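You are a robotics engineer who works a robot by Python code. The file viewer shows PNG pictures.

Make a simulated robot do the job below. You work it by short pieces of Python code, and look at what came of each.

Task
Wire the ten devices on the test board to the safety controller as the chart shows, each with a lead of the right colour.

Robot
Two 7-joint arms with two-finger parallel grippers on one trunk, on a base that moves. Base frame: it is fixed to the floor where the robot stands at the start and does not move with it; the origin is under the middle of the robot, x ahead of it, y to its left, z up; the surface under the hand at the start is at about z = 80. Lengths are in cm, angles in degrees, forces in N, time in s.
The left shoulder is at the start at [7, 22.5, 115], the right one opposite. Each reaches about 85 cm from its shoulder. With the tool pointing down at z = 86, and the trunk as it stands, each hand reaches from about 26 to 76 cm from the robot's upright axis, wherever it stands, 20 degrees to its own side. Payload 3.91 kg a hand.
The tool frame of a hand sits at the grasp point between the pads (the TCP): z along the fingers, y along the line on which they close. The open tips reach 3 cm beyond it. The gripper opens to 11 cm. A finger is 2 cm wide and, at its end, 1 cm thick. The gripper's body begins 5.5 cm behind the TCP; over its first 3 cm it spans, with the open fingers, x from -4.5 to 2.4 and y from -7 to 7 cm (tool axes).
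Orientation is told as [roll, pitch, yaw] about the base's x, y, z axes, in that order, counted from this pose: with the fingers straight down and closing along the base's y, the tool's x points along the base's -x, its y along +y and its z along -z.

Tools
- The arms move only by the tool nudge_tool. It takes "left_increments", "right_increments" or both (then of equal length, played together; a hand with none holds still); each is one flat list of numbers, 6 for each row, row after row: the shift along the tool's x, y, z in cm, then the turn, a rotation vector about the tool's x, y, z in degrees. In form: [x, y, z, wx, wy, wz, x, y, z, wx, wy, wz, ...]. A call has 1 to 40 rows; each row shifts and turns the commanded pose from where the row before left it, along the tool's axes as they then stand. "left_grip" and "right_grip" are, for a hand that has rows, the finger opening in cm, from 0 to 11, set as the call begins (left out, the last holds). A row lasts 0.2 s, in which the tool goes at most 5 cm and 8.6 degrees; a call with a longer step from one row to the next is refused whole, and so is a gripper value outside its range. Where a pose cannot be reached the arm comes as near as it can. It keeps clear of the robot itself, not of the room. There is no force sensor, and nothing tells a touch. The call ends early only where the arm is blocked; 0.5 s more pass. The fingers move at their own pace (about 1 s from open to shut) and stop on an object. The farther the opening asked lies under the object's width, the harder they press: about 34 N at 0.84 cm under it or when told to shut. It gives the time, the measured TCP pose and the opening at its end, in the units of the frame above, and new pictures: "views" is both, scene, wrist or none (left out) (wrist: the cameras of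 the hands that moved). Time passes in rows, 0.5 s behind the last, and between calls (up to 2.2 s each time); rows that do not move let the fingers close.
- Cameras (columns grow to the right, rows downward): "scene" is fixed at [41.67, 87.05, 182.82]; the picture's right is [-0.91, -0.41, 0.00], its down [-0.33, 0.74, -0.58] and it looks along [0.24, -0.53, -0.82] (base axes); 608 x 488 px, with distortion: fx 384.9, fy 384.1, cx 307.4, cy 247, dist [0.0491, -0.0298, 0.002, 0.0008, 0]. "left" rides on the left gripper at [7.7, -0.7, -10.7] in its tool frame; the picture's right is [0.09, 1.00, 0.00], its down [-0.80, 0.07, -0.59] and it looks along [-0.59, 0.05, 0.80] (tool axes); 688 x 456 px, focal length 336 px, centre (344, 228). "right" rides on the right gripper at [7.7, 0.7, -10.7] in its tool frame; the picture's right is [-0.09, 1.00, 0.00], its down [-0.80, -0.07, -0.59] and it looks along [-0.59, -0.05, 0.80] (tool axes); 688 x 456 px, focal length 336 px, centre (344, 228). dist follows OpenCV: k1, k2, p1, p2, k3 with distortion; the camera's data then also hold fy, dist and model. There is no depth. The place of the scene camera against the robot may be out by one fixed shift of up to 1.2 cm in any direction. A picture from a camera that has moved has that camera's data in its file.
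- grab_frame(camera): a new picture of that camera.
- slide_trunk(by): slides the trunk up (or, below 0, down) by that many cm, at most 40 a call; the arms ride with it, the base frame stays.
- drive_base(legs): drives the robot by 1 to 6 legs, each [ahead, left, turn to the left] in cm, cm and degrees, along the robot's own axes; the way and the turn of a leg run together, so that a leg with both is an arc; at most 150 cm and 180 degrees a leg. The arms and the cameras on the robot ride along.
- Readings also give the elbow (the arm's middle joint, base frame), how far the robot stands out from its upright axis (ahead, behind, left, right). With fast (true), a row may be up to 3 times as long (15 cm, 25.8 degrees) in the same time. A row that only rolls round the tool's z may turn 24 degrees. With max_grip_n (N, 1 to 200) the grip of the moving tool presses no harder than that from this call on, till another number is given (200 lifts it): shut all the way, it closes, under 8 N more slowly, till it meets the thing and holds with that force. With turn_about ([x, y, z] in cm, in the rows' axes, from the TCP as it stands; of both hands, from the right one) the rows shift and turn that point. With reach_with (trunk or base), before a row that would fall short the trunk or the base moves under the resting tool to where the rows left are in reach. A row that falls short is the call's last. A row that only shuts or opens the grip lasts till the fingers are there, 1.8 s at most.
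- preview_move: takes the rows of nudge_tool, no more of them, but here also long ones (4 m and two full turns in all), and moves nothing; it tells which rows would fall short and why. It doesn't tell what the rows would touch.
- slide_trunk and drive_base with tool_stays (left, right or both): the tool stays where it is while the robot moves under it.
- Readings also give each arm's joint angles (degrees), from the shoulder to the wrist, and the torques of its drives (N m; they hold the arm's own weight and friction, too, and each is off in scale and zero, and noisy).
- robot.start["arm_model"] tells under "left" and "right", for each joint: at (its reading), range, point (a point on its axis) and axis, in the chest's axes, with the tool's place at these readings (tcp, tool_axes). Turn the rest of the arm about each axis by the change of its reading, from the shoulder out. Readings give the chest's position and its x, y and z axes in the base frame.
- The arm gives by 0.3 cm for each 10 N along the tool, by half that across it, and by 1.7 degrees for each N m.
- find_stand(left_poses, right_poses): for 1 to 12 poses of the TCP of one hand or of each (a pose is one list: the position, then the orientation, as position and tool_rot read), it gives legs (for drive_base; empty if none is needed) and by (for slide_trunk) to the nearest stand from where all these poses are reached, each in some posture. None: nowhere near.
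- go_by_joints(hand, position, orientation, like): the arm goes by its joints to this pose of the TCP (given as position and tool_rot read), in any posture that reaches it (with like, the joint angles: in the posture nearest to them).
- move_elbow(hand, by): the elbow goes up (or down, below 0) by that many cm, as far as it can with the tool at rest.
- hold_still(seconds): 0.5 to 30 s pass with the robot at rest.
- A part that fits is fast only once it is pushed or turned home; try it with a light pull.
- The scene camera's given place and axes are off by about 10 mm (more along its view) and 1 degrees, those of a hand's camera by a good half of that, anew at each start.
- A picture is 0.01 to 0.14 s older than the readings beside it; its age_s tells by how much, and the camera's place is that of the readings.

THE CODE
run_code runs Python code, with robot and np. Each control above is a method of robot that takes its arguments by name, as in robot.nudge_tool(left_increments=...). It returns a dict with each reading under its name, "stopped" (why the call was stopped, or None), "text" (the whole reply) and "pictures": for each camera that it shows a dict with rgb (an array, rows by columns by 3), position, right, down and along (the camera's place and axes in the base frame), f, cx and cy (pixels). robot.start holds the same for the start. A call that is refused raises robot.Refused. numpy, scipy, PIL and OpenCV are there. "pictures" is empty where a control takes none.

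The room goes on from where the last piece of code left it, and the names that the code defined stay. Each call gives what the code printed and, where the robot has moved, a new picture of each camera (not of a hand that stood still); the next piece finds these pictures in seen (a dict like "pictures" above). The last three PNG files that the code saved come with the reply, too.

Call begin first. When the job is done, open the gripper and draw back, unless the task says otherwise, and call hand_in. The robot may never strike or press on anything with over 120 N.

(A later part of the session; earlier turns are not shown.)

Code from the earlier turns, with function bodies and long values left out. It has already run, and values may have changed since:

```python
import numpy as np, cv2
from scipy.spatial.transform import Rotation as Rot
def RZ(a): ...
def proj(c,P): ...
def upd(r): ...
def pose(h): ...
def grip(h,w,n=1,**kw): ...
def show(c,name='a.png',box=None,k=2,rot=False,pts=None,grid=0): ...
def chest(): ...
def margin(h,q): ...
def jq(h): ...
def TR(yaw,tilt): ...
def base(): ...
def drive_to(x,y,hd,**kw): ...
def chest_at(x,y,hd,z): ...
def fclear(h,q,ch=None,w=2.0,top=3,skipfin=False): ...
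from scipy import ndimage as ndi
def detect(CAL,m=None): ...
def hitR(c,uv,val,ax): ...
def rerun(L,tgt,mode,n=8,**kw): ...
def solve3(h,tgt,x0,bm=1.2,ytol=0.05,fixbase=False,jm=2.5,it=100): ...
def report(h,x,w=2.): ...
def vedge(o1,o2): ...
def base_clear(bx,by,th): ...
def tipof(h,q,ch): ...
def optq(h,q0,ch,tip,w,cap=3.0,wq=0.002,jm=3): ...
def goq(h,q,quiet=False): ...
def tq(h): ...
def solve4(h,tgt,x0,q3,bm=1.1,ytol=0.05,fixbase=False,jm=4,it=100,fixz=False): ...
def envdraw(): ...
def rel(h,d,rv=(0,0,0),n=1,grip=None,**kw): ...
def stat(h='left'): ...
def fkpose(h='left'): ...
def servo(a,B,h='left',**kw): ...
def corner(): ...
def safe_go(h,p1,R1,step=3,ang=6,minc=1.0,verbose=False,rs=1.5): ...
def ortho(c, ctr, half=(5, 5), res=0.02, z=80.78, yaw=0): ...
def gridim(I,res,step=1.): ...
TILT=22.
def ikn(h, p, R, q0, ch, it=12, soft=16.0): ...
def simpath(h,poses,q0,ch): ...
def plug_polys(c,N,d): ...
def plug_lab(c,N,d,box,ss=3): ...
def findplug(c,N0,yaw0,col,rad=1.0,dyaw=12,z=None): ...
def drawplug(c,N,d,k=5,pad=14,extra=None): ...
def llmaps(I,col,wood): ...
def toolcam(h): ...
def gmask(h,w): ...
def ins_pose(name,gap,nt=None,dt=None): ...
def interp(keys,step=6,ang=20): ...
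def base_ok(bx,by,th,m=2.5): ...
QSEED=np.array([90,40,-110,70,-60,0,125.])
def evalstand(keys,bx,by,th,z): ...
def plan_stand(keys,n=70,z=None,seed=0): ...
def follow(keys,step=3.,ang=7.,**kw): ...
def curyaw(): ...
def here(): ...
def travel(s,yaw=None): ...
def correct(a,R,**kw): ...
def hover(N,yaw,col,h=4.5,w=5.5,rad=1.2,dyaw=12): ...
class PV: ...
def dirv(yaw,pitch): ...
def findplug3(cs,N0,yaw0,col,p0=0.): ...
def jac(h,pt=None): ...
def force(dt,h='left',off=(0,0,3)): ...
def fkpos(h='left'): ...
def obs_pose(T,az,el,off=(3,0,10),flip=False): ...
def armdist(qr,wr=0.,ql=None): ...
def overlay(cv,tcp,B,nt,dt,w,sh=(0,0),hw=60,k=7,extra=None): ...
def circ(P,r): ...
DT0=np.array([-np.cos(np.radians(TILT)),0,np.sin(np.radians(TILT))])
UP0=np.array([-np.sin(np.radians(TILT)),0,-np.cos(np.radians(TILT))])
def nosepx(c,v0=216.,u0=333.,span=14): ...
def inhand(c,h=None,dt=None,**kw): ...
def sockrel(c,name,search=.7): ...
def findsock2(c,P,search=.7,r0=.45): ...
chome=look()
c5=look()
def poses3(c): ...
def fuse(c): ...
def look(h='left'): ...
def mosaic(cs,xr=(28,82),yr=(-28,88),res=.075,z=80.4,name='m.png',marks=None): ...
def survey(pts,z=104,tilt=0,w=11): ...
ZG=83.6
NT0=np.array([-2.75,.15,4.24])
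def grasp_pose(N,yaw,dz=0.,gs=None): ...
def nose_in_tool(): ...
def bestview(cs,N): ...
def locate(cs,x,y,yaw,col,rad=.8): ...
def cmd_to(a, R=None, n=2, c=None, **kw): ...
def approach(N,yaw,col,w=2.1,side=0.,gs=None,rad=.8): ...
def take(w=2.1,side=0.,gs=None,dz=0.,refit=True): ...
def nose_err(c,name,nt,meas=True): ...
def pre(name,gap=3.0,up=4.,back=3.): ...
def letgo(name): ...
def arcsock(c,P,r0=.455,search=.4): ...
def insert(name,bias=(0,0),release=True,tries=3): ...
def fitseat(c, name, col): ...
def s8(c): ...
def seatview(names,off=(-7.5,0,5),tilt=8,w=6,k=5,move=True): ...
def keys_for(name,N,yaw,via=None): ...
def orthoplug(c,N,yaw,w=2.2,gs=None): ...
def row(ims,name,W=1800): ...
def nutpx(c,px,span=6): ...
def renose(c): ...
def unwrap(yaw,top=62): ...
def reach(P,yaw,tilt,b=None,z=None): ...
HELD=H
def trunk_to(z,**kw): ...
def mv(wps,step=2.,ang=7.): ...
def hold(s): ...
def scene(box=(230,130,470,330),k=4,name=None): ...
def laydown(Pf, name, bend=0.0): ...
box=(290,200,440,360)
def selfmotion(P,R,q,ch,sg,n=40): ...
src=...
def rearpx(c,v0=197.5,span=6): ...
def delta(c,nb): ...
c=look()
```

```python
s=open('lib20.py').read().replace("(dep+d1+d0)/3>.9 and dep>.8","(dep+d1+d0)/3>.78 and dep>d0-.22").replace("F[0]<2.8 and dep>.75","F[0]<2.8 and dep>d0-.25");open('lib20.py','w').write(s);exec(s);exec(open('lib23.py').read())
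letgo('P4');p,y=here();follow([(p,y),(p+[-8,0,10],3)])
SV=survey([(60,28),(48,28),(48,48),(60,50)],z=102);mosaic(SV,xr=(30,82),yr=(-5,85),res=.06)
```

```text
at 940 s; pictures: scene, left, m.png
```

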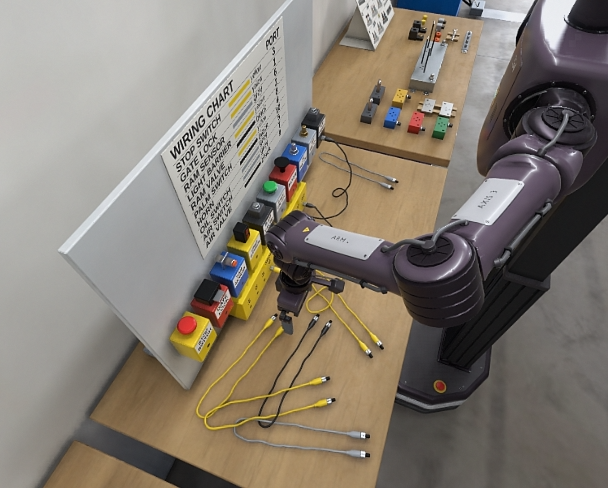

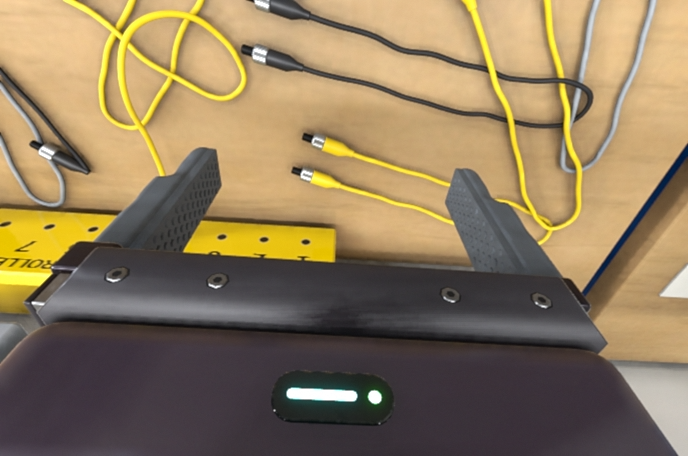

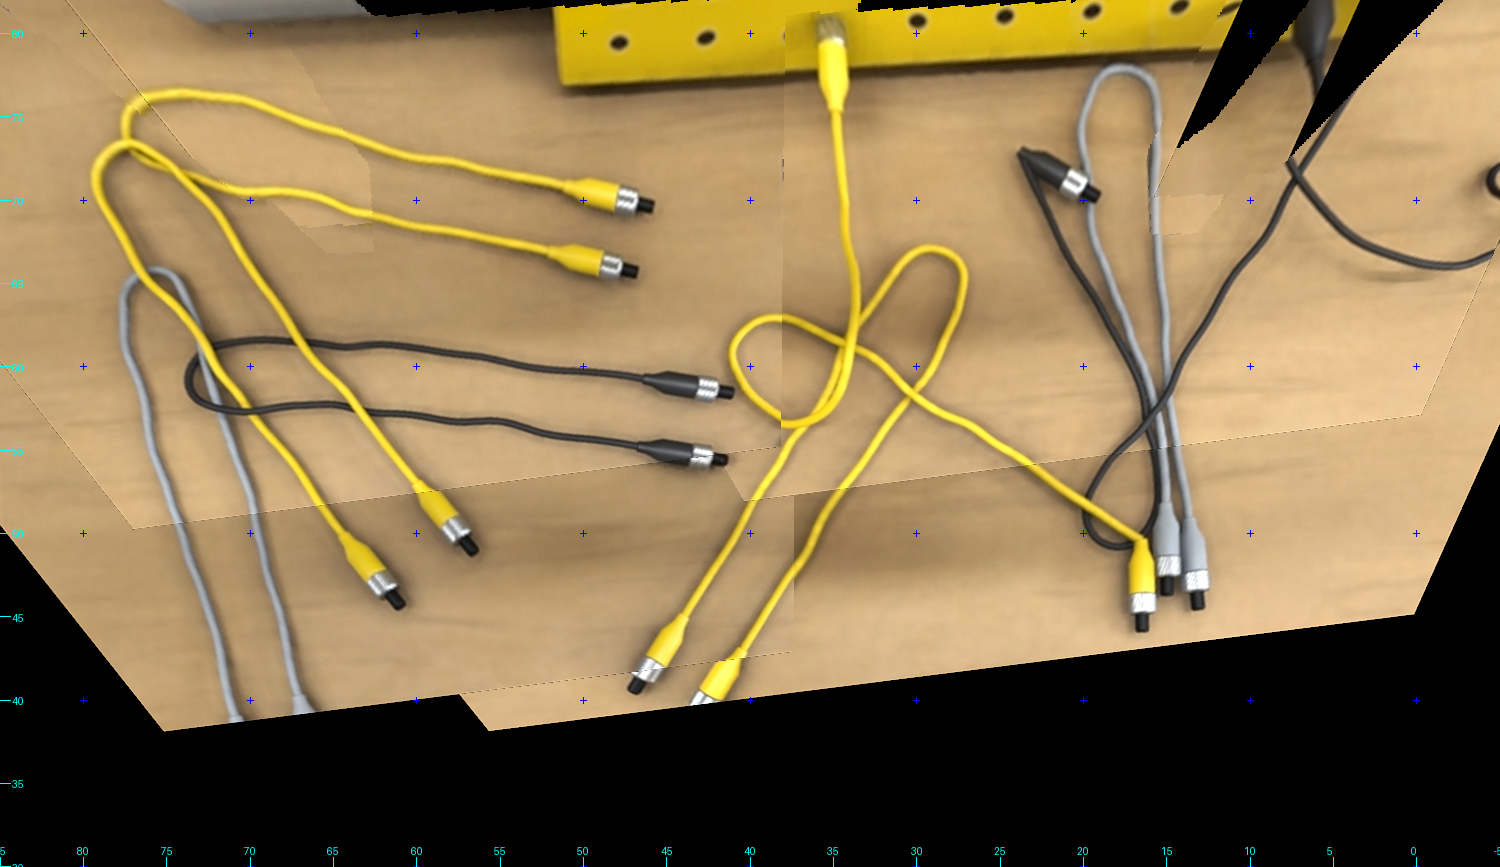

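```python
Na,ya,ca=locate(SV,65.8,46.6,-100,'Y');Nb,yb,cb=locate(SV,69.7,45.7,-100,'Y')
ks=keys_for('P1',Na,ya)+keys_for('D2',Nb,yb)[::-1]
s=plan_stand(ks);print(s)
ch=chest_at(*s[1:])
for N_,y_ in((Na,ya),(Nb,yb)):
    for lean in(0,10,-10):
        a,R=grasp_pose(N_,y_);L=Rot.from_rotvec(RZ(y_)[:,0]*np.radians(lean)).as_matrix();a=N_+L@(a-N_);R=L@R
        q,e=ikn('left',a,R,QSEED+[0,0,0,0,0,0,y_],ch,it=40);print(lean,a.round(1),q.round(0),round(e,2),fclear('left',q,ch,skipfin=True))
```

```text
Y [65.48 46.68 80.75] -103.5 1.3
Y [69.36 45.75 80.75] -103.7 1.29
[ 14.    27.56  31.95   3.   142.  ]
0 [66.3 50.7 83.6] [  60.   39. -113.   77.  -36.    7.   20.] 0.01 [(2.0, 'j5', 'dev'), (2.4, 'body', 'dev'), (2.4, 'j6', 'dev')]
10 [65.8 50.9 83.5] [  58.   44. -115.   84.  -24.    0.   16.] 0.0 [(4.2, 'body', 'dev'), (4.3, 'body', 'ctrl'), (5.8, 'j6', 'dev')]
-10 [66.8 50.6 83.6] [  61.   31. -113.   66.  -47.   15.   22.] 0.0 [(-1.9, 'j5', 'dev'), (-1.0, 'j6', 'dev'), (-0.6, 'fore', 'dev')]
0 [70.2 49.8 83.6] [  61.   33. -112.   68.  -39.   11.   20.] 0.0 [(-1.5, 'j5', 'dev'), (-1.5, 'j6', 'dev'), (-1.4, 'body', 'ctrl')]
10 [69.7 49.9 83.5] [  59.   39. -113.   77.  -27.    4.   16.] 0.0 [(0.3, 'body', 'ctrl'), (0.5, 'body', 'dev'), (1.9, 'j6', 'dev')]
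-10 [70.7 49.7 83.6] [  61.   24. -113.   55.  -50.   21.   20.] 0.0 [(-5.4, 'j5', 'dev'), (-4.9, 'j6', 'dev'), (-4.1, 'fore', 'dev')]
at 940 s; pictures: none, as the robot has not moved
```

```python
src='''
def grasp_pose(N,yaw,dz=0.,gs=None,lean=0.):
    R=TR(yaw,TILT);nt=NT0+DT0*(0 if gs is None else gs-3.0);Np=np.array([N[0],N[1],80.7]);p=Np-R@nt;p[2]=ZG+dz
    if lean:
        L=Rot.from_rotvec(RZ(yaw)[:,0]*np.radians(lean)).as_matrix();p=Np+L@(p-Np)+L[:,2]*max(0,abs(np.sin(np.radians(lean)))*1.7-.03);R=L@R
    return p,R
def approach(N,yaw,col,w=2.1,side=0.,gs=None,rad=.8,via=None,lean=0.,hw=4.5):
    yaw=unwrap(yaw);a,R=grasp_pose(N,yaw,4.0,gs,lean);p,y=here();zt=max(a[2]+6,min(p[2],99));b=base()[2]
    v=via or [([min(a[0],60),a[1],zt],np.clip(yaw,-255+b,25+b))]
    if not follow([(p,y)]+v,step=4,ang=8,grip=hw): return None
    q,e=ikn('left',a,R,jq('left'),chest(),it=30);cl=fclear('left',q,skipfin=True)
    if cl[0][0]<.6: print('TIGHT',cl);return None
    if not mv([(a,R)],step=3): return None
    c=look();N,yaw,s=findplug(c,N,yaw,col,rad,12);I1=drawplug(c,N,RZ(yaw)[:,0]);I2=orthoplug(c,N+RZ(yaw)[:,1]*side,yaw,w,gs)
    print('plug',N.round(2),round(yaw,1),'score',round(s,2),fclear('left',jq('left'),skipfin=True,top=1))
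    HELD.clear();HELD.update(N=N,yaw=yaw,col=col,c=c,ims=[I1.resize((315,315)),I2.resize((315,315))],s=s,lean=lean);return N,yaw
def take(w=2.1,side=0.,gs=None,dz=0.,refit=True):
    N,yaw,col,lean=HELD['N'],HELD['yaw'],HELD['col'],HELD['lean'];off=RZ(yaw)[:,1]*side
    a,R=grasp_pose(N+off,yaw,1.9+dz,gs,lean);cmd_to(a,R,n=3,grip=w);t0=tq('left');c=look()
    if refit:
        N2,y2,s=findplug(c,N,yaw,col,.01,0)
        if np.linalg.norm(N2-N)<.45 and abs(y2-yaw)<6: N=(N+N2)/2
        print('refit',(RZ(yaw).T@(N2-HELD['N'])).round(2),round(y2-yaw,1),round(s,2))
    a,R=grasp_pose(N+off,yaw,dz,gs,lean);cmd_to(a,None,n=3,c=c);c1=look();F=force(tq('left')-t0)
    print('down: dz',round(c1['tcp'][2]-a[2],2),'F',F.round(1))
    if c1['tcp'][2]-a[2]>.25 and F[2]>3:
        rel('left',[0,0,2.5],n=2);HELD['ims'].append(show(c1,None,box=(260,110,420,270),k=2.6));print('BLOCKED');return False
    if abs(side)>.05: rel('left',-off,n=2,grip=0)
    wd=grip('left',0);c2=look();z=(c1['tcp'][2]+c2['tcp'][2])/2;B=c2['B']
    rel('left',[0,0,2.2],n=2);c3=look();h=(80.7-z-.15*B[2,1])/(B@UP0)[2];nt,px,s=inhand(c3,h)
    if abs(px[0]-333+(px[1]-216)*.08)>.9: px[0]=333-(px[1]-216)*.08;nt[1]=.15
    print('width',wd,c3['w'],'h',round(h,2),'nose',nt.round(2),px.round(1),round(s))
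    HELD.update(h=h,nt=nt,px=px,vn=nutpx(c3,px)[0],c3=c3);HELD['ims']+=[show(c_,None,box=(275,115,395,241),k=2.5,pts=[px]) for c_ in(c1,c3)]
    return 1.2<c3['w']<1.5
'''
open('lib27.py','w').write(src);exec(src)
print(travel(s))
if approach(Na,ya,'Y',lean=4) and HELD['s']>.9: print(take())
row(HELD['ims'],'a.png')
```

```text
base [27.09 32.51  2.9 ]
True
plug [65.71 46.74 80.75] -103.7 score 1.55 [(3.1, 'body', 'dev')]
refit [-0.09  0.09  0.  ] -0.3 1.53
down: dz -0.2 F [ 0.1  0.4 -0.4]
width 1.33 1.33 h -2.85 nose [-2.67  0.13  4.15] [332.6 216.2] 111
True
at 956 s; pictures: scene, right, left, a.png
```

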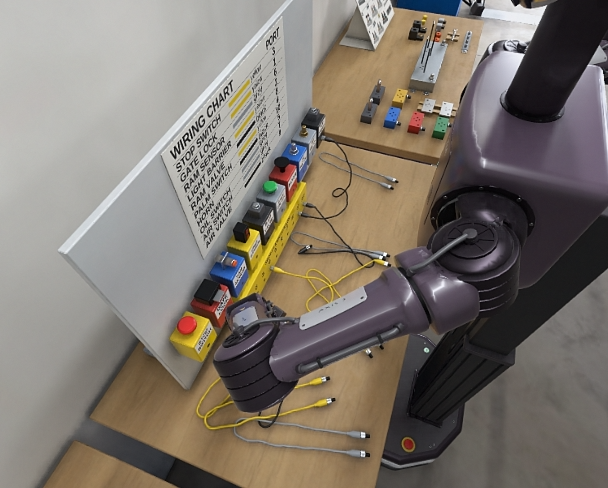

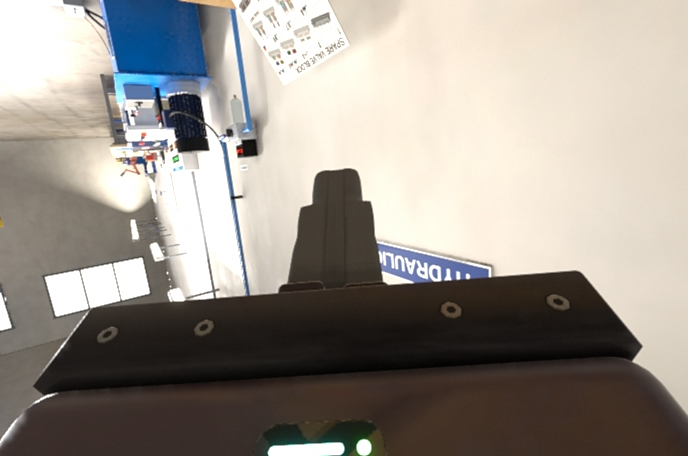

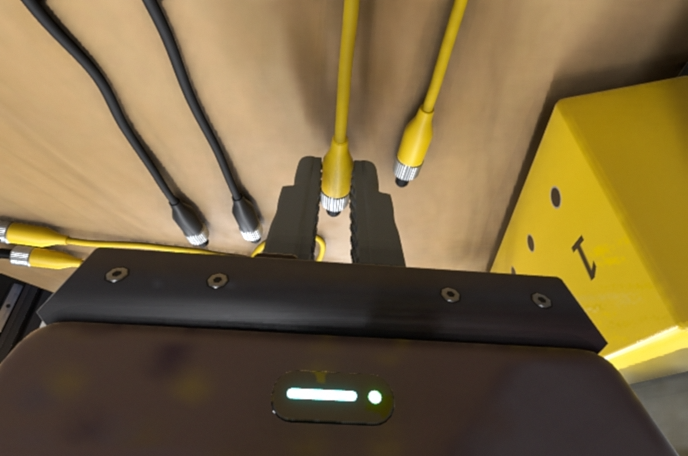

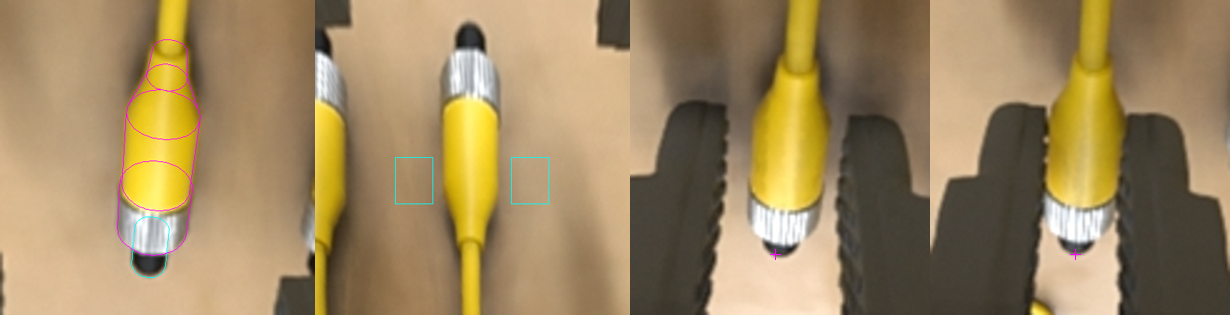

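```python
p,y=here()
if follow([(p,y),([63,50,91],-70),([63,48.5,92],3)],step=2) and pre('P1',up=3): print(jq('left'));print(insert('P1'))
row(HELD['ims'],'a.png')
```

```text
[  50.3   38.3 -100.1   93.2  -32.   -46.3  123.3]
e1 [ 3.08  0.08 -0.09] True pitch -0.3
e2 [1.94 0.06 0.1 ] True -0.3
e3 [ 0.66 -0.08  0.04] (np.float64(0.004), 60)
 touch [-3.3  0.6  2.8] 0.13
 half [-6.8  1.   3.3] 0.45
 home [-17.    0.2   5.6] 0.82
 slack [-6.3  1.4  4.8] 0.88
 pull [ 1.8  0.2 -0.1] 0.96
 pull [ 6.9 -0.1 -3.6] 0.89
 press [-16.4   0.    7.4] 0.96 rest [-0.2  0.2  0.3] 1.02 OK
True
at 974 s; pictures: scene, left, a.png
```

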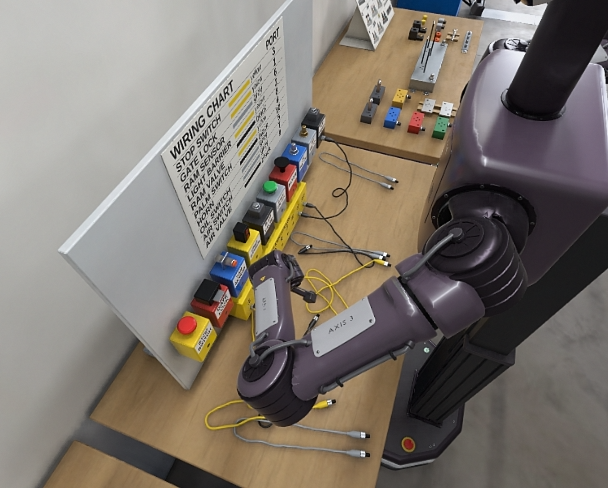

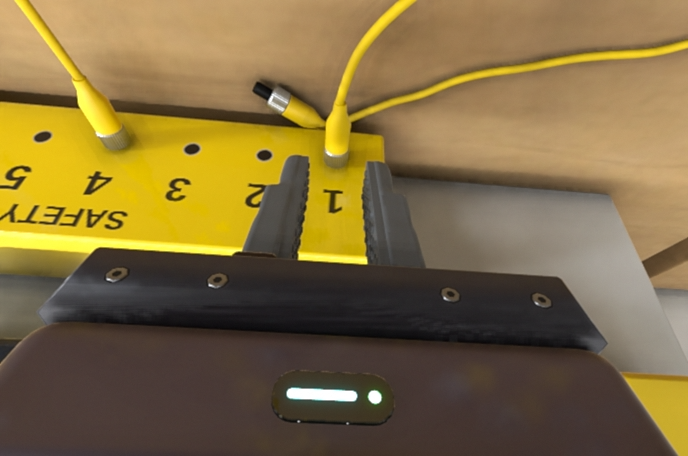

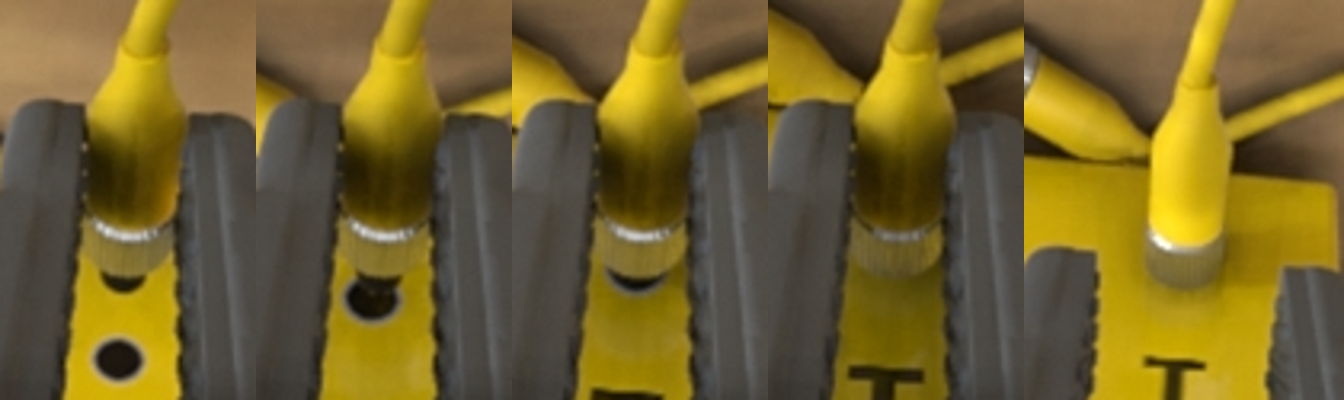

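```python
p,y=here();follow([(p,y),(p+[-5,2,8],3)])
SV=survey([(64,52),(62,66)],z=100);mosaic(SV,xr=(50,86),yr=(30,88),res=.05)
```

```text
at 978 s; pictures: scene, left, m.png
```

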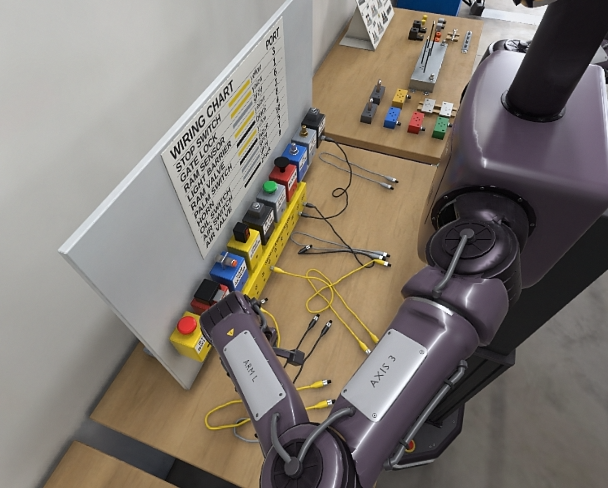

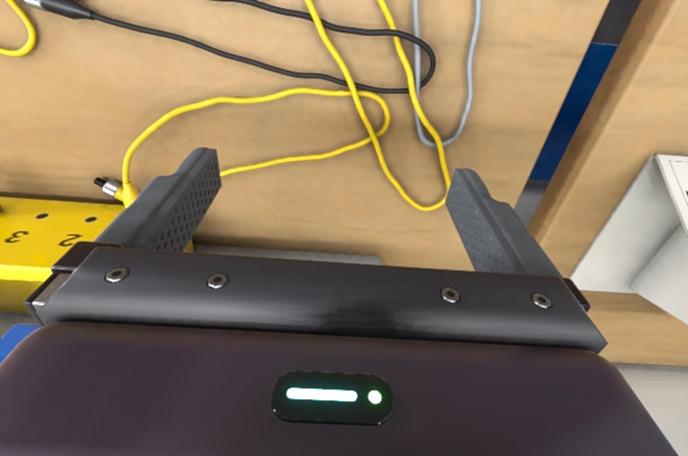

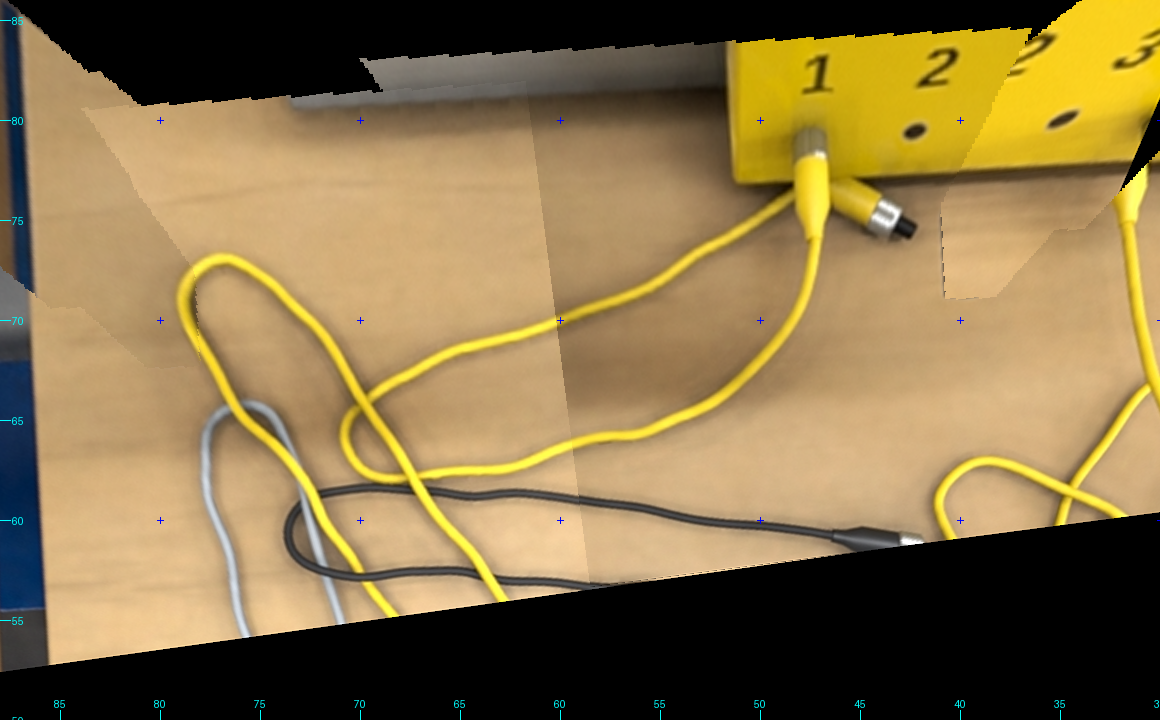

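```python
src='''
def cable_pose(P,yaw,tilt=12,lean=0,dz=0):
    R=Rot.from_rotvec(RZ(yaw)[:,0]*np.radians(lean)).as_matrix()@TR(yaw,tilt)
    low=min((R@[x,y,3.45])[2] for x in(-1,1) for y in(-.9,.9));tip=R@[.6 if tilt>5 else 0,0,3.3]
    return np.array([P[0]-tip[0],P[1]-tip[1],80.03-low+dz]),R
def qcheck(a,R,yaw,w=3):
    q,e=ikn('left',a,R,np.r_[jq('left')[:6],115+yaw-base()[2]],chest(),it=40);return q.round(0),round(e,2),round(margin('left',q)),fclear('left',q,w=w,skipfin=True,top=2)
'''
open('lib28.py','w').write(src);exec(src)
for yw in(-60,-45,-35):
    for tl in(15,22):
        a,R=cable_pose([72.7,53.6],yw,tl);print(yw,tl,a.round(1),qcheck(a,R,yw))
```

```text
-60 15 [72.6 53.8 83.6] (array([ 51.,  40., -96.,  72., -39.,  -9.,  52.]), np.float64(0.0), 45, [(-1.2, 'body', 'dev'), (0.3, 'j6', 'dev')])
-60 22 [72.4 54.2 83.6] (array([ 49.,  43., -95.,  74., -31.,  -4.,  48.]), np.float64(0.0), 52, [(-0.5, 'body', 'dev'), (1.4, 'j6', 'dev')])
-45 15 [72.5 53.8 83.6] (array([ 51.,  40., -96.,  75., -36., -14.,  67.]), np.float64(0.0), 48, [(-0.4, 'body', 'dev'), (1.1, 'box', 'dev')])
-45 22 [72.2 54.1 83.6] (array([ 48.,  45., -96.,  78., -26., -12.,  63.]), np.float64(0.01), 51, [(0.7, 'body', 'dev'), (2.2, 'box', 'dev')])
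-35 15 [72.5 53.8 83.6] (array([ 51.,  41., -97.,  77., -35., -18.,  77.]), np.float64(0.0), 49, [(0.4, 'body', 'dev'), (1.1, 'box', 'dev')])
-35 22 [72.1 54.  83.6] (array([ 48.,  45., -97.,  81., -24., -17.,  73.]), np.float64(0.01), 50, [(1.6, 'body', 'dev'), (2.3, 'box', 'dev')])
at 978 s; pictures: none, as the robot has not moved
```

```python
a,R=cable_pose([72.1,54.9],-42,26);print(a,qcheck(a,R,-42))
ok=mv([(a+[-7,1,9],R)],step=3);grip('left',3.6)
ok=ok and mv([(a+[-1,.3,4],R),(a+[0,0,1.5],R)],step=2);t0=tq('left');c=look();ims=[show(c,None,box=(230,80,450,260),k=2.5,pts=proj(c,[[72.1,54.9,80.25]]))]
if ok:
    cmd_to(a,None,n=3,c=c);print(force(tq('left')-t0),pose('left')[0]-a);print(grip('left',0));c=look();ims.append(show(c,None,box=(230,80,450,260),k=2.5))
    rel('left',[-1,1.5,1.2],n=3);c=look();ims.append(show(c,None,box=(230,80,450,260),k=2.5));print(c['w'])
row(ims,'a.png')
```

```text
[71.43 55.51 83.57] (array([ 46.,  49., -97.,  81., -19., -10.,  63.]), np.float64(0.0), 50, [(2.1, 'body', 'dev'), (3.3, 'box', 'dev')])
[ 0.44 -0.15 -0.88] [-0.01 -0.05  0.01]
0.0
0.0
at 986 s; pictures: scene, left, a.png
```

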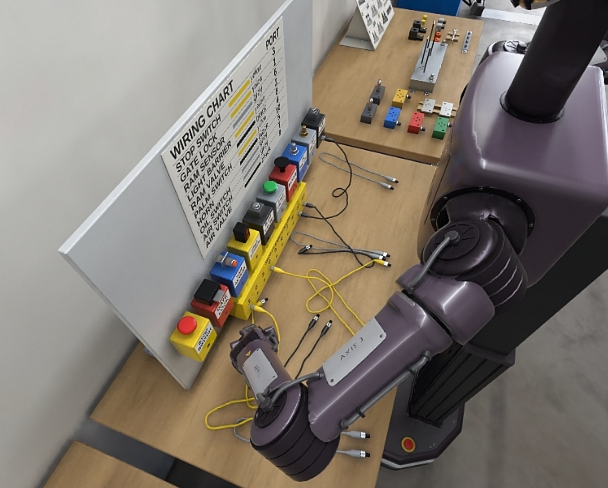

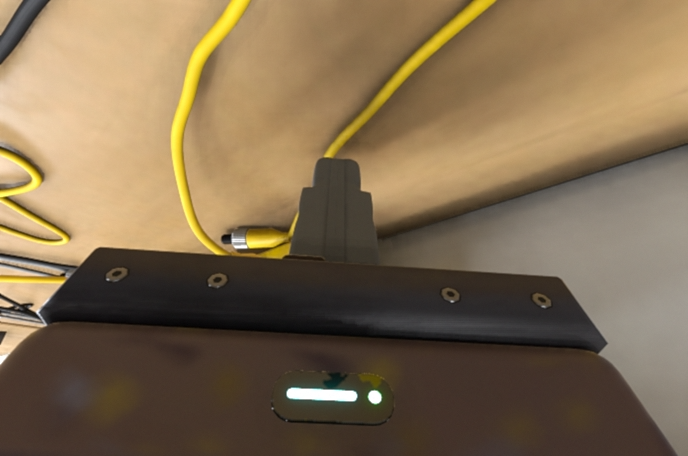

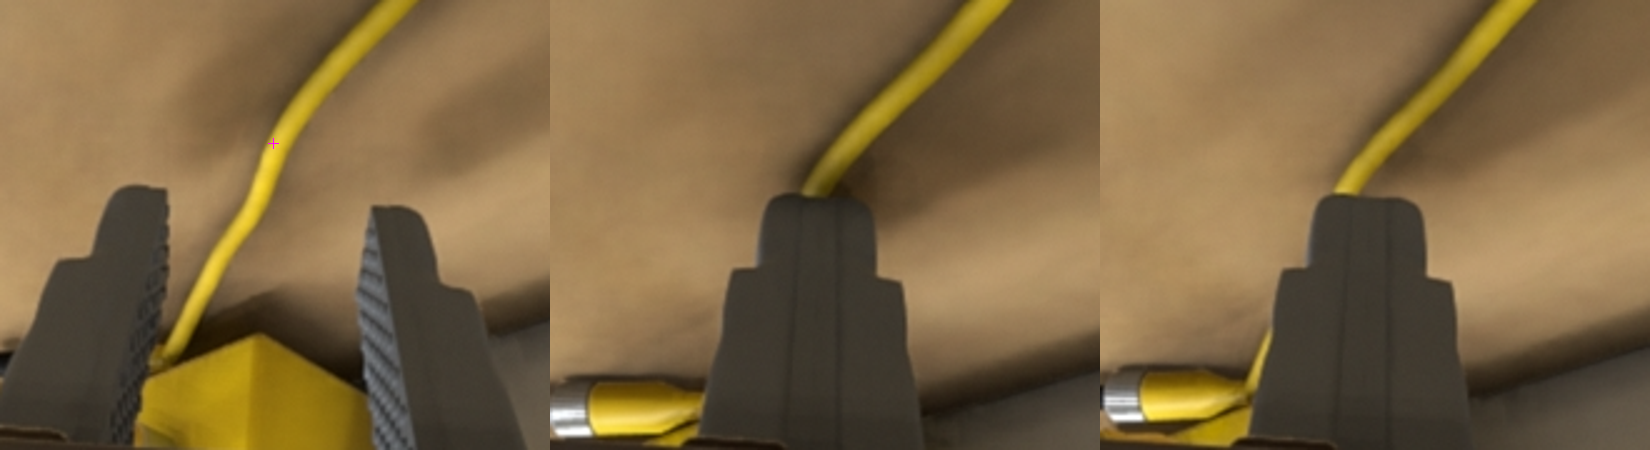

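```python
src='''
def feel(t0,step=.15,n=7,lim=2.5):
    for i in range(n):
        rel('left',[0,0,-step],n=1);F=force(tq('left')-t0);c=look();print('  z',c['tcp'][2].round(2),F.round(1))
        if F[2]>lim: return c
    return c
'''
open('lib29.py','w').write(src);exec(src)
rel('left',[0,0,.8],grip=3.2,n=3);cmd_to(a+[0,0,1.5],R);t0=tq('left');cmd_to(a);t0=(t0+tq('left'))/2
c=feel(t0);ims=[show(c,None,box=(230,80,450,260),k=2.5)];print(grip('left',0));c=look();ims.append(show(c,None,box=(230,80,450,260),k=2.5));print(c['tcp'],force(tq('left')-t0));row(ims,'a.png')
```

```text
z 83.36 [-0.3  0.4  1.1]
  z 83.35 [-1.3  1.2  3.3]
0.35
[71.44 55.47 83.35] [ 0.46 -0.38 -0.79]
at 991 s; pictures: scene, left, a.png
```

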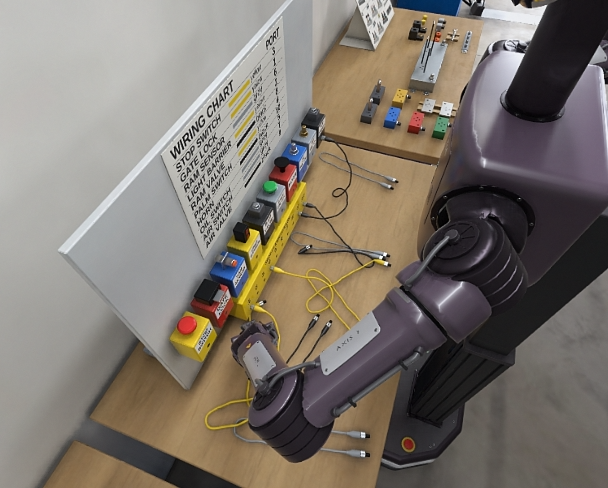

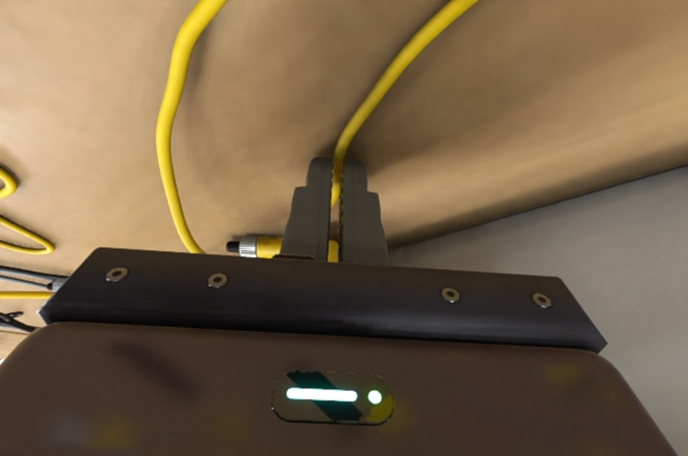

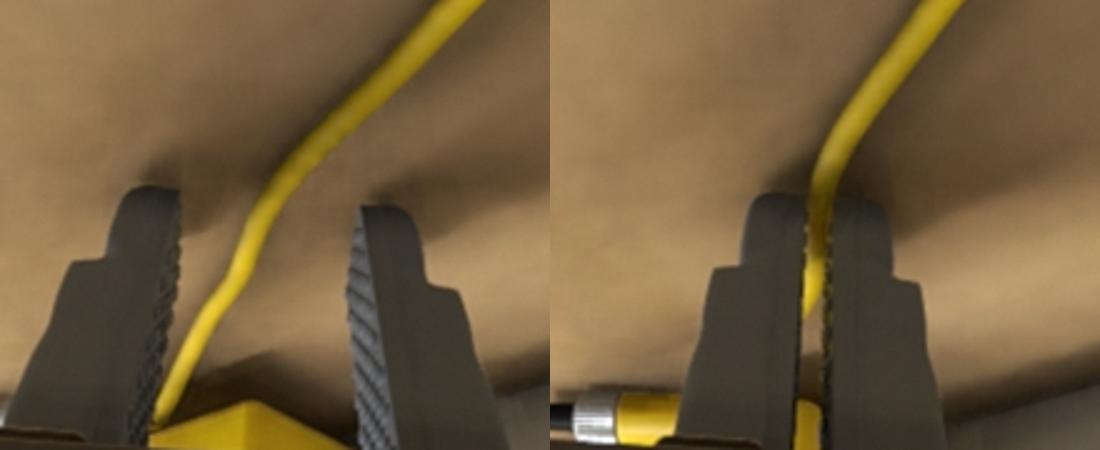

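```python
ZG=83.48
src=open('lib28.py').read().replace('3.45','3.27').replace('80.03','79.98');open('lib28.py','w').write(src);exec(src)
p,B=pose('left');ims=[];box=(200,230,420,430)
ok=mv([(p+[-3.5,7,1.2],B)],step=1.2);c=look();ims.append(show(c,None,box=(130,60,500,300),k=1.6));print(c['w'])
ok=ok and mv([([64,60,99],TR(-42,22)),([63,54,99],TR(-90,22))],step=1.5);c=look();print(c['w'],jq('left'));ims.append(show(c,None,box=(130,0,500,300),k=1.6))
row(ims,'a.png')
```

```text
0.35
0.35 [  68.8   64.9 -101.8  110.9  -49.6   -1.4   36.9]
at 997 s; pictures: scene, left, a.png
```

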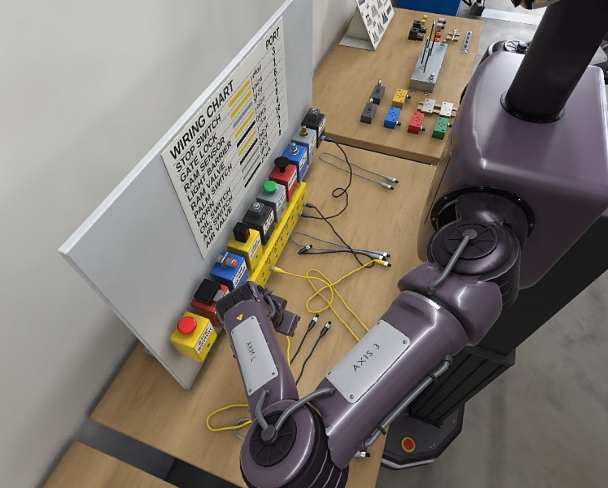

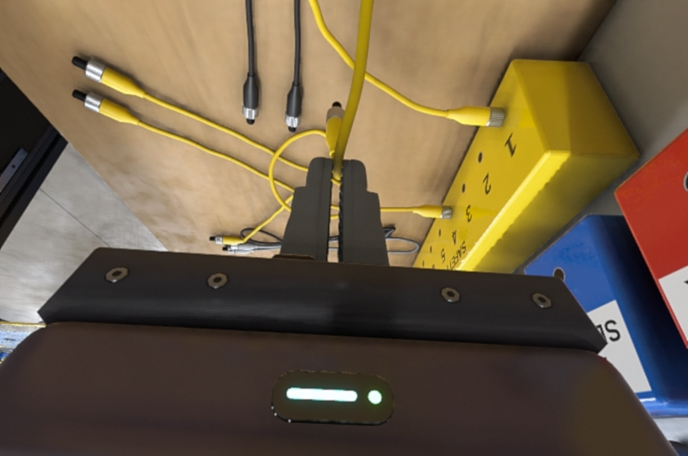

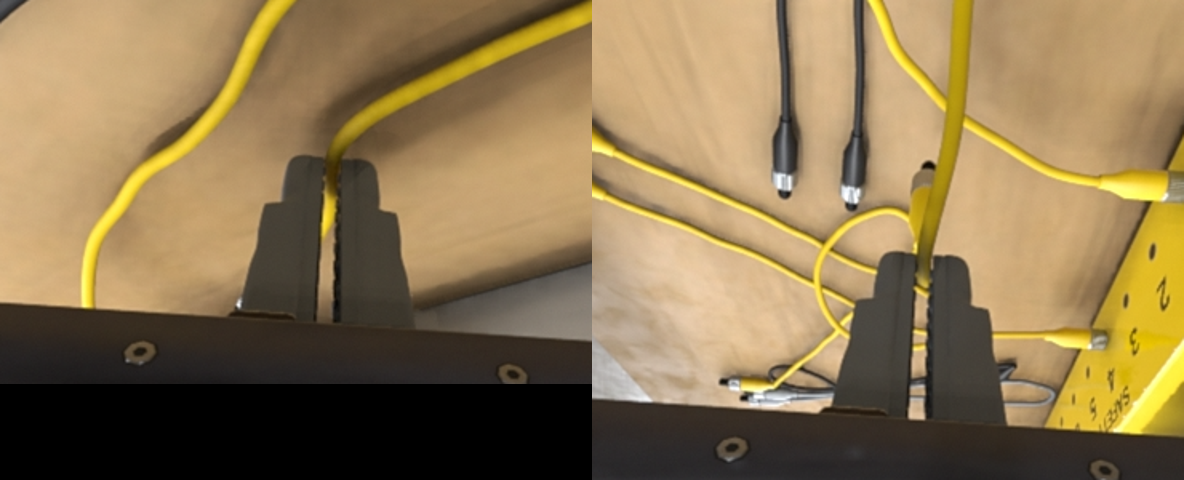

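```python
ims=[];box=(250,240,420,400)
print(mv([([66,52,100],TR(-120,22))],step=2));drive_to(5,14,3);print(pose('left')[0],jq('left'));ims.append(scene(box,3))
ok=mv([([42,31,99],TR(-170,22))],step=1.5);hold(2);ims.append(scene(box,3));c=look();ims.append(show(c,None,box=(130,0,560,300),k=1.6))
row(ims,'a.png')
```

```text
True
base [ 5.3  13.71  2.9 ]
[ 43.89  33.49 100.16] [  75.2   50.9 -103.5   98.8  -61.3    8.2   13.1]
at 1008 s; pictures: scene, right, left, a.png
```

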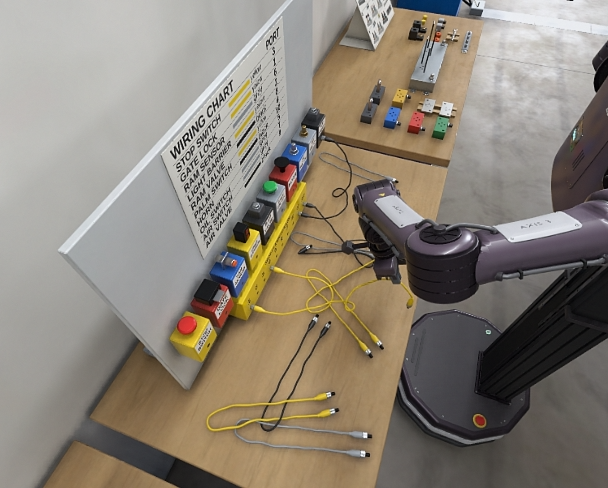

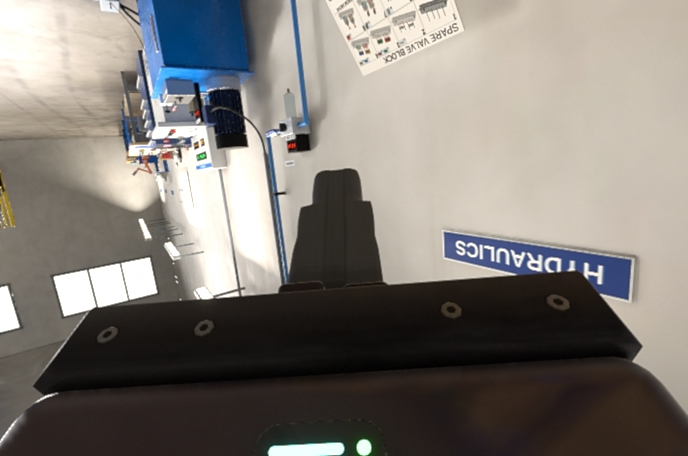

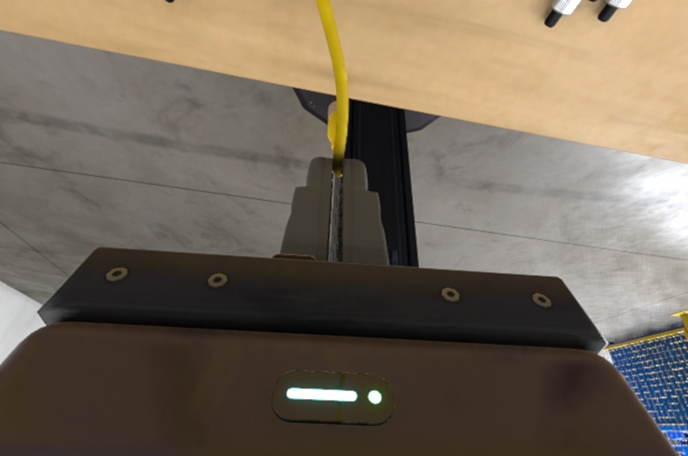

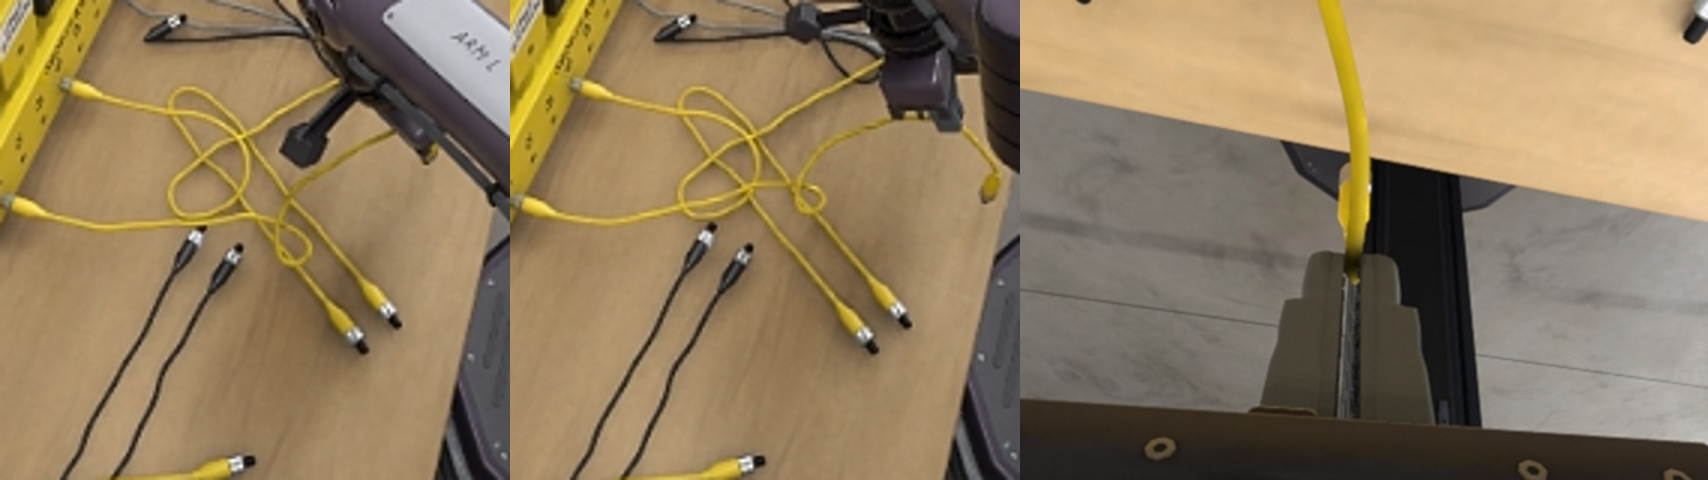

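```python
ims=[]
ok=mv([([48,30,98],TR(-180,22)),([48.5,30,92],TR(-180,22)),([51,30.5,87.5],TR(-180,22)),([51.5,30.5,84.3],TR(-180,22))],step=1.);ims.append(scene(box,3))
grip('left',1.2);grip('left',2.5);ims.append(scene(box,3));rel('left',[0,0,6],n=3);hold(1)
ok=mv([([47,31,97],TR(-180,22))],step=3);c=look();ims.append(mosaic([c],xr=(32,62),yr=(12,50),res=.06,name=None))
row(ims,'a.png')
```

```text
at 1020 s; pictures: scene, left, a.png
```

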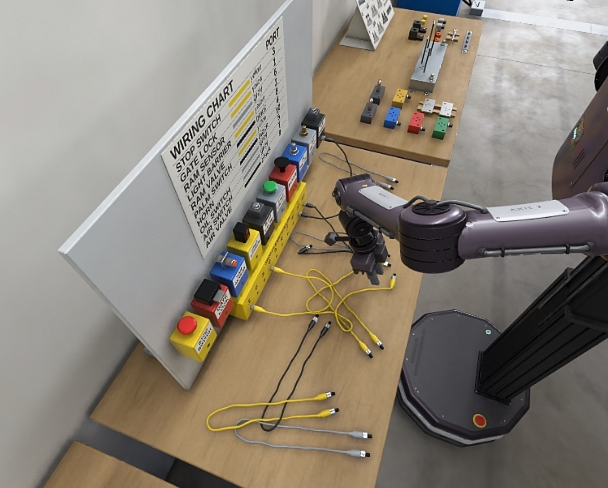

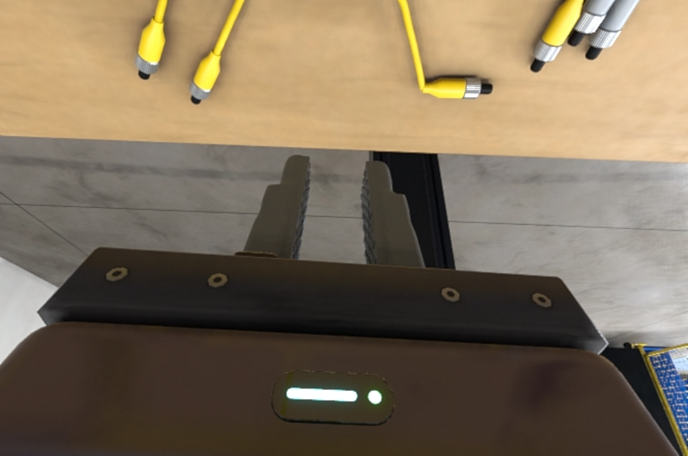

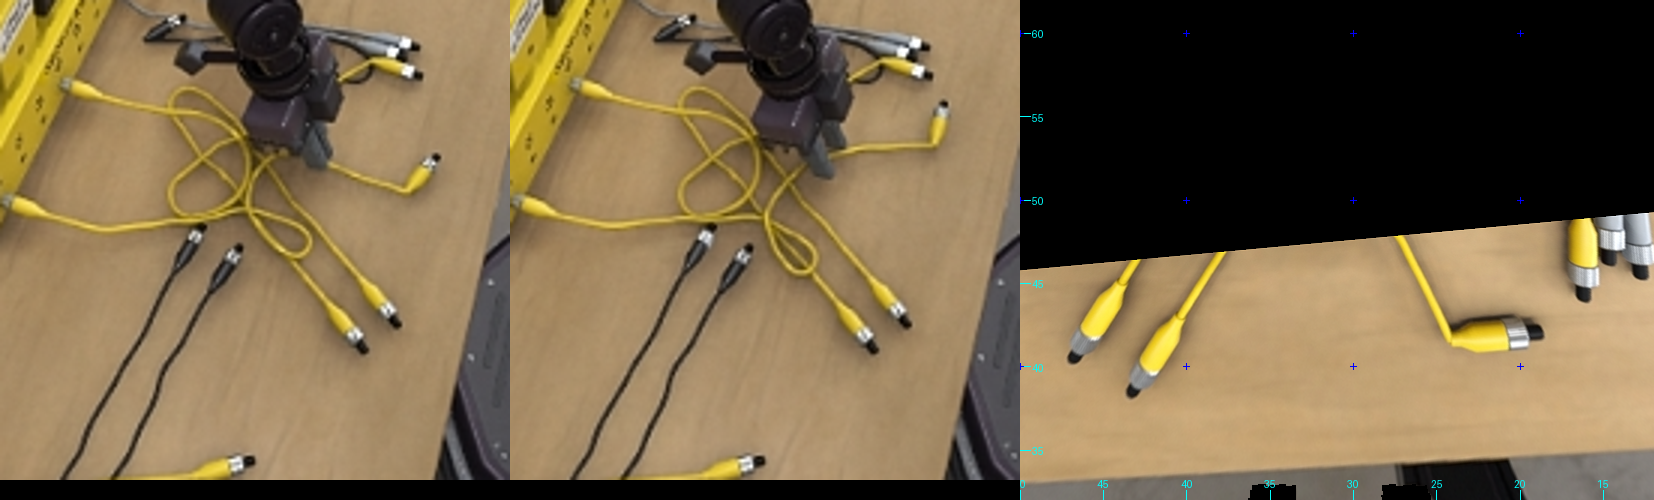

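```python
N,yw,_=locate([c],42,18.8,-85,'Y');s=plan_stand(keys_for('D2',N,yw));print(s)
ag,_=grasp_pose(N,yw);print(evalstand([(ag+[0,0,12],yw),(ag,yw)],*base(),chest()[0][2])[0])
if s[0]>7:
    travel(s)
if approach(N,yw,'Y') and HELD['s']>.9: print(take())
row(HELD['ims'],'a.png')
```

```text
Y [42.38 18.91 80.75] -85.0 1.45
[ 14.    21.44  26.47   3.   141.5 ]
33.4173359571876
base [20.94 26.44  3.1 ]
plug [42.21 19.15 80.75] -85.8 score 1.53 [(11.2, 'body', 'table')]
refit [ 0.02 -0.06  0.  ] -0.8 1.36
down: dz 0.09 F [0.5 0.5 0.9]
width 1.36 1.36 h -2.88 nose [-2.91  0.14  4.28] [332.6 218.4] 127
True
at 1033 s; pictures: scene, right, left, a.png
```

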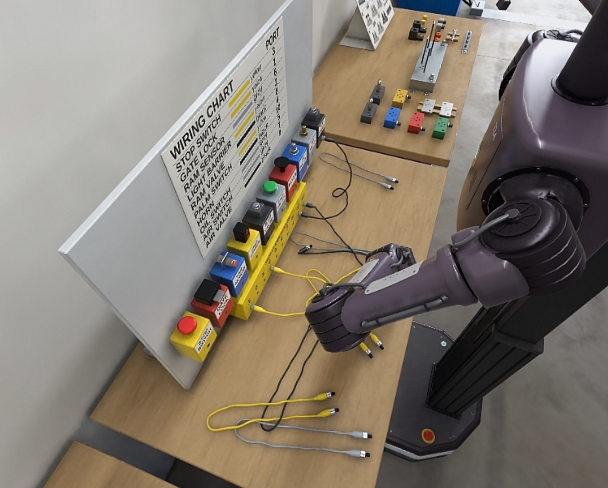

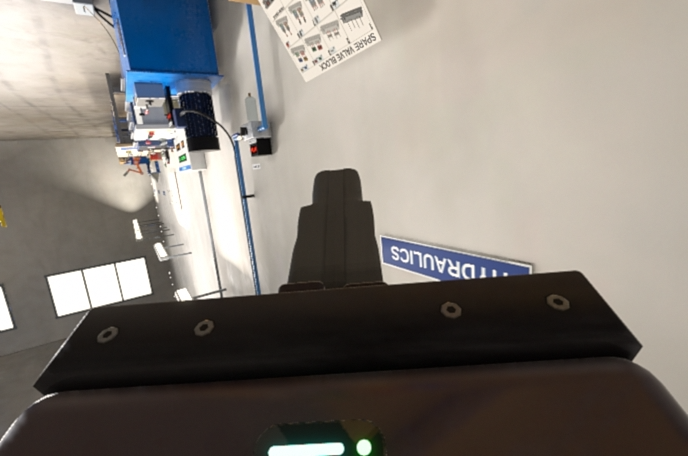

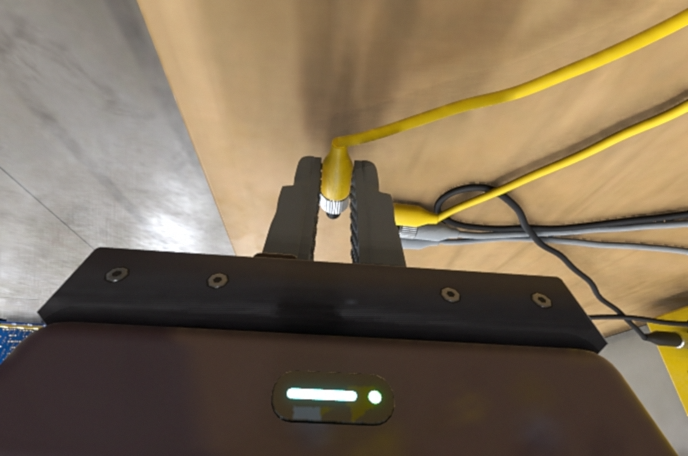

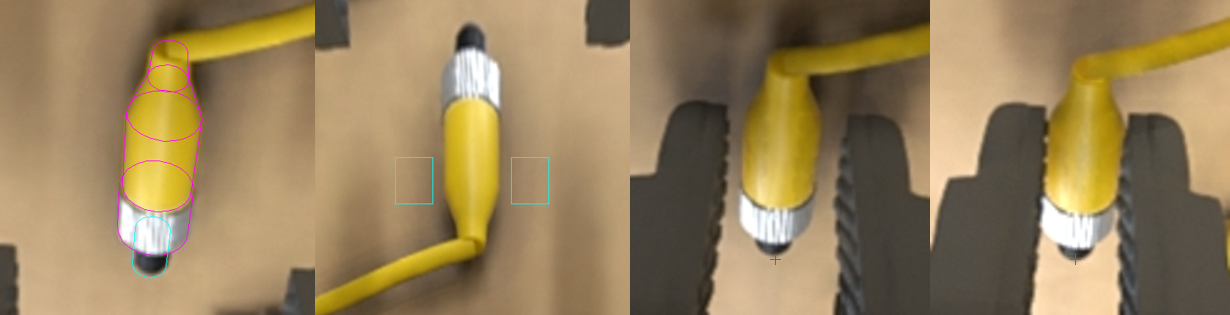

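```python
p,y=here();ims=[];box=(190,230,420,430)
ok=follow([(p,y),([48,28,102],y),([56,44,113],-30),([60,58,112],3)],step=2);ims.append(scene(box,2))
if ok and pre('D2',up=2,back=4): print(jq('left'),fclear('left',jq('left')));print(insert('D2'))
row(ims+HELD['ims'],'a.png')
```

```text
[  76.3   63.2 -104.   106.8  -47.3  -27.1  124.8] [(5.0, 'fin', 'dev'), (5.2, 'box', 'dev'), (7.0, 'body', 'dev')]
e1 [ 2.81  0.24 -0.16] True pitch -0.1
e2 [ 2.06 -0.01 -0.02] True -0.0
e3 [ 0.74 -0.03 -0.04] (np.float64(0.005), 60)
 touch [-0.9 -0.3 -2.4] 0.21
 half [-5.1 -0.9 -1. ] 0.5
 home [-14.5  -2.5  -1.3] 1.05
 more [-17.6  -2.2   2.7] 1.09
 slack [-5.3 -0.7 -0.3] 1.1
 pull [ 2.  -0.5 -2.4] 1.07
 pull [ 4.5 -0.3 -1.5] 1.08
 press [-14.3  -2.2  -0.7] 1.11 rest [-2.  -0.8 -0.5] 1.08 OK
True
at 1055 s; pictures: scene, left, a.png
```

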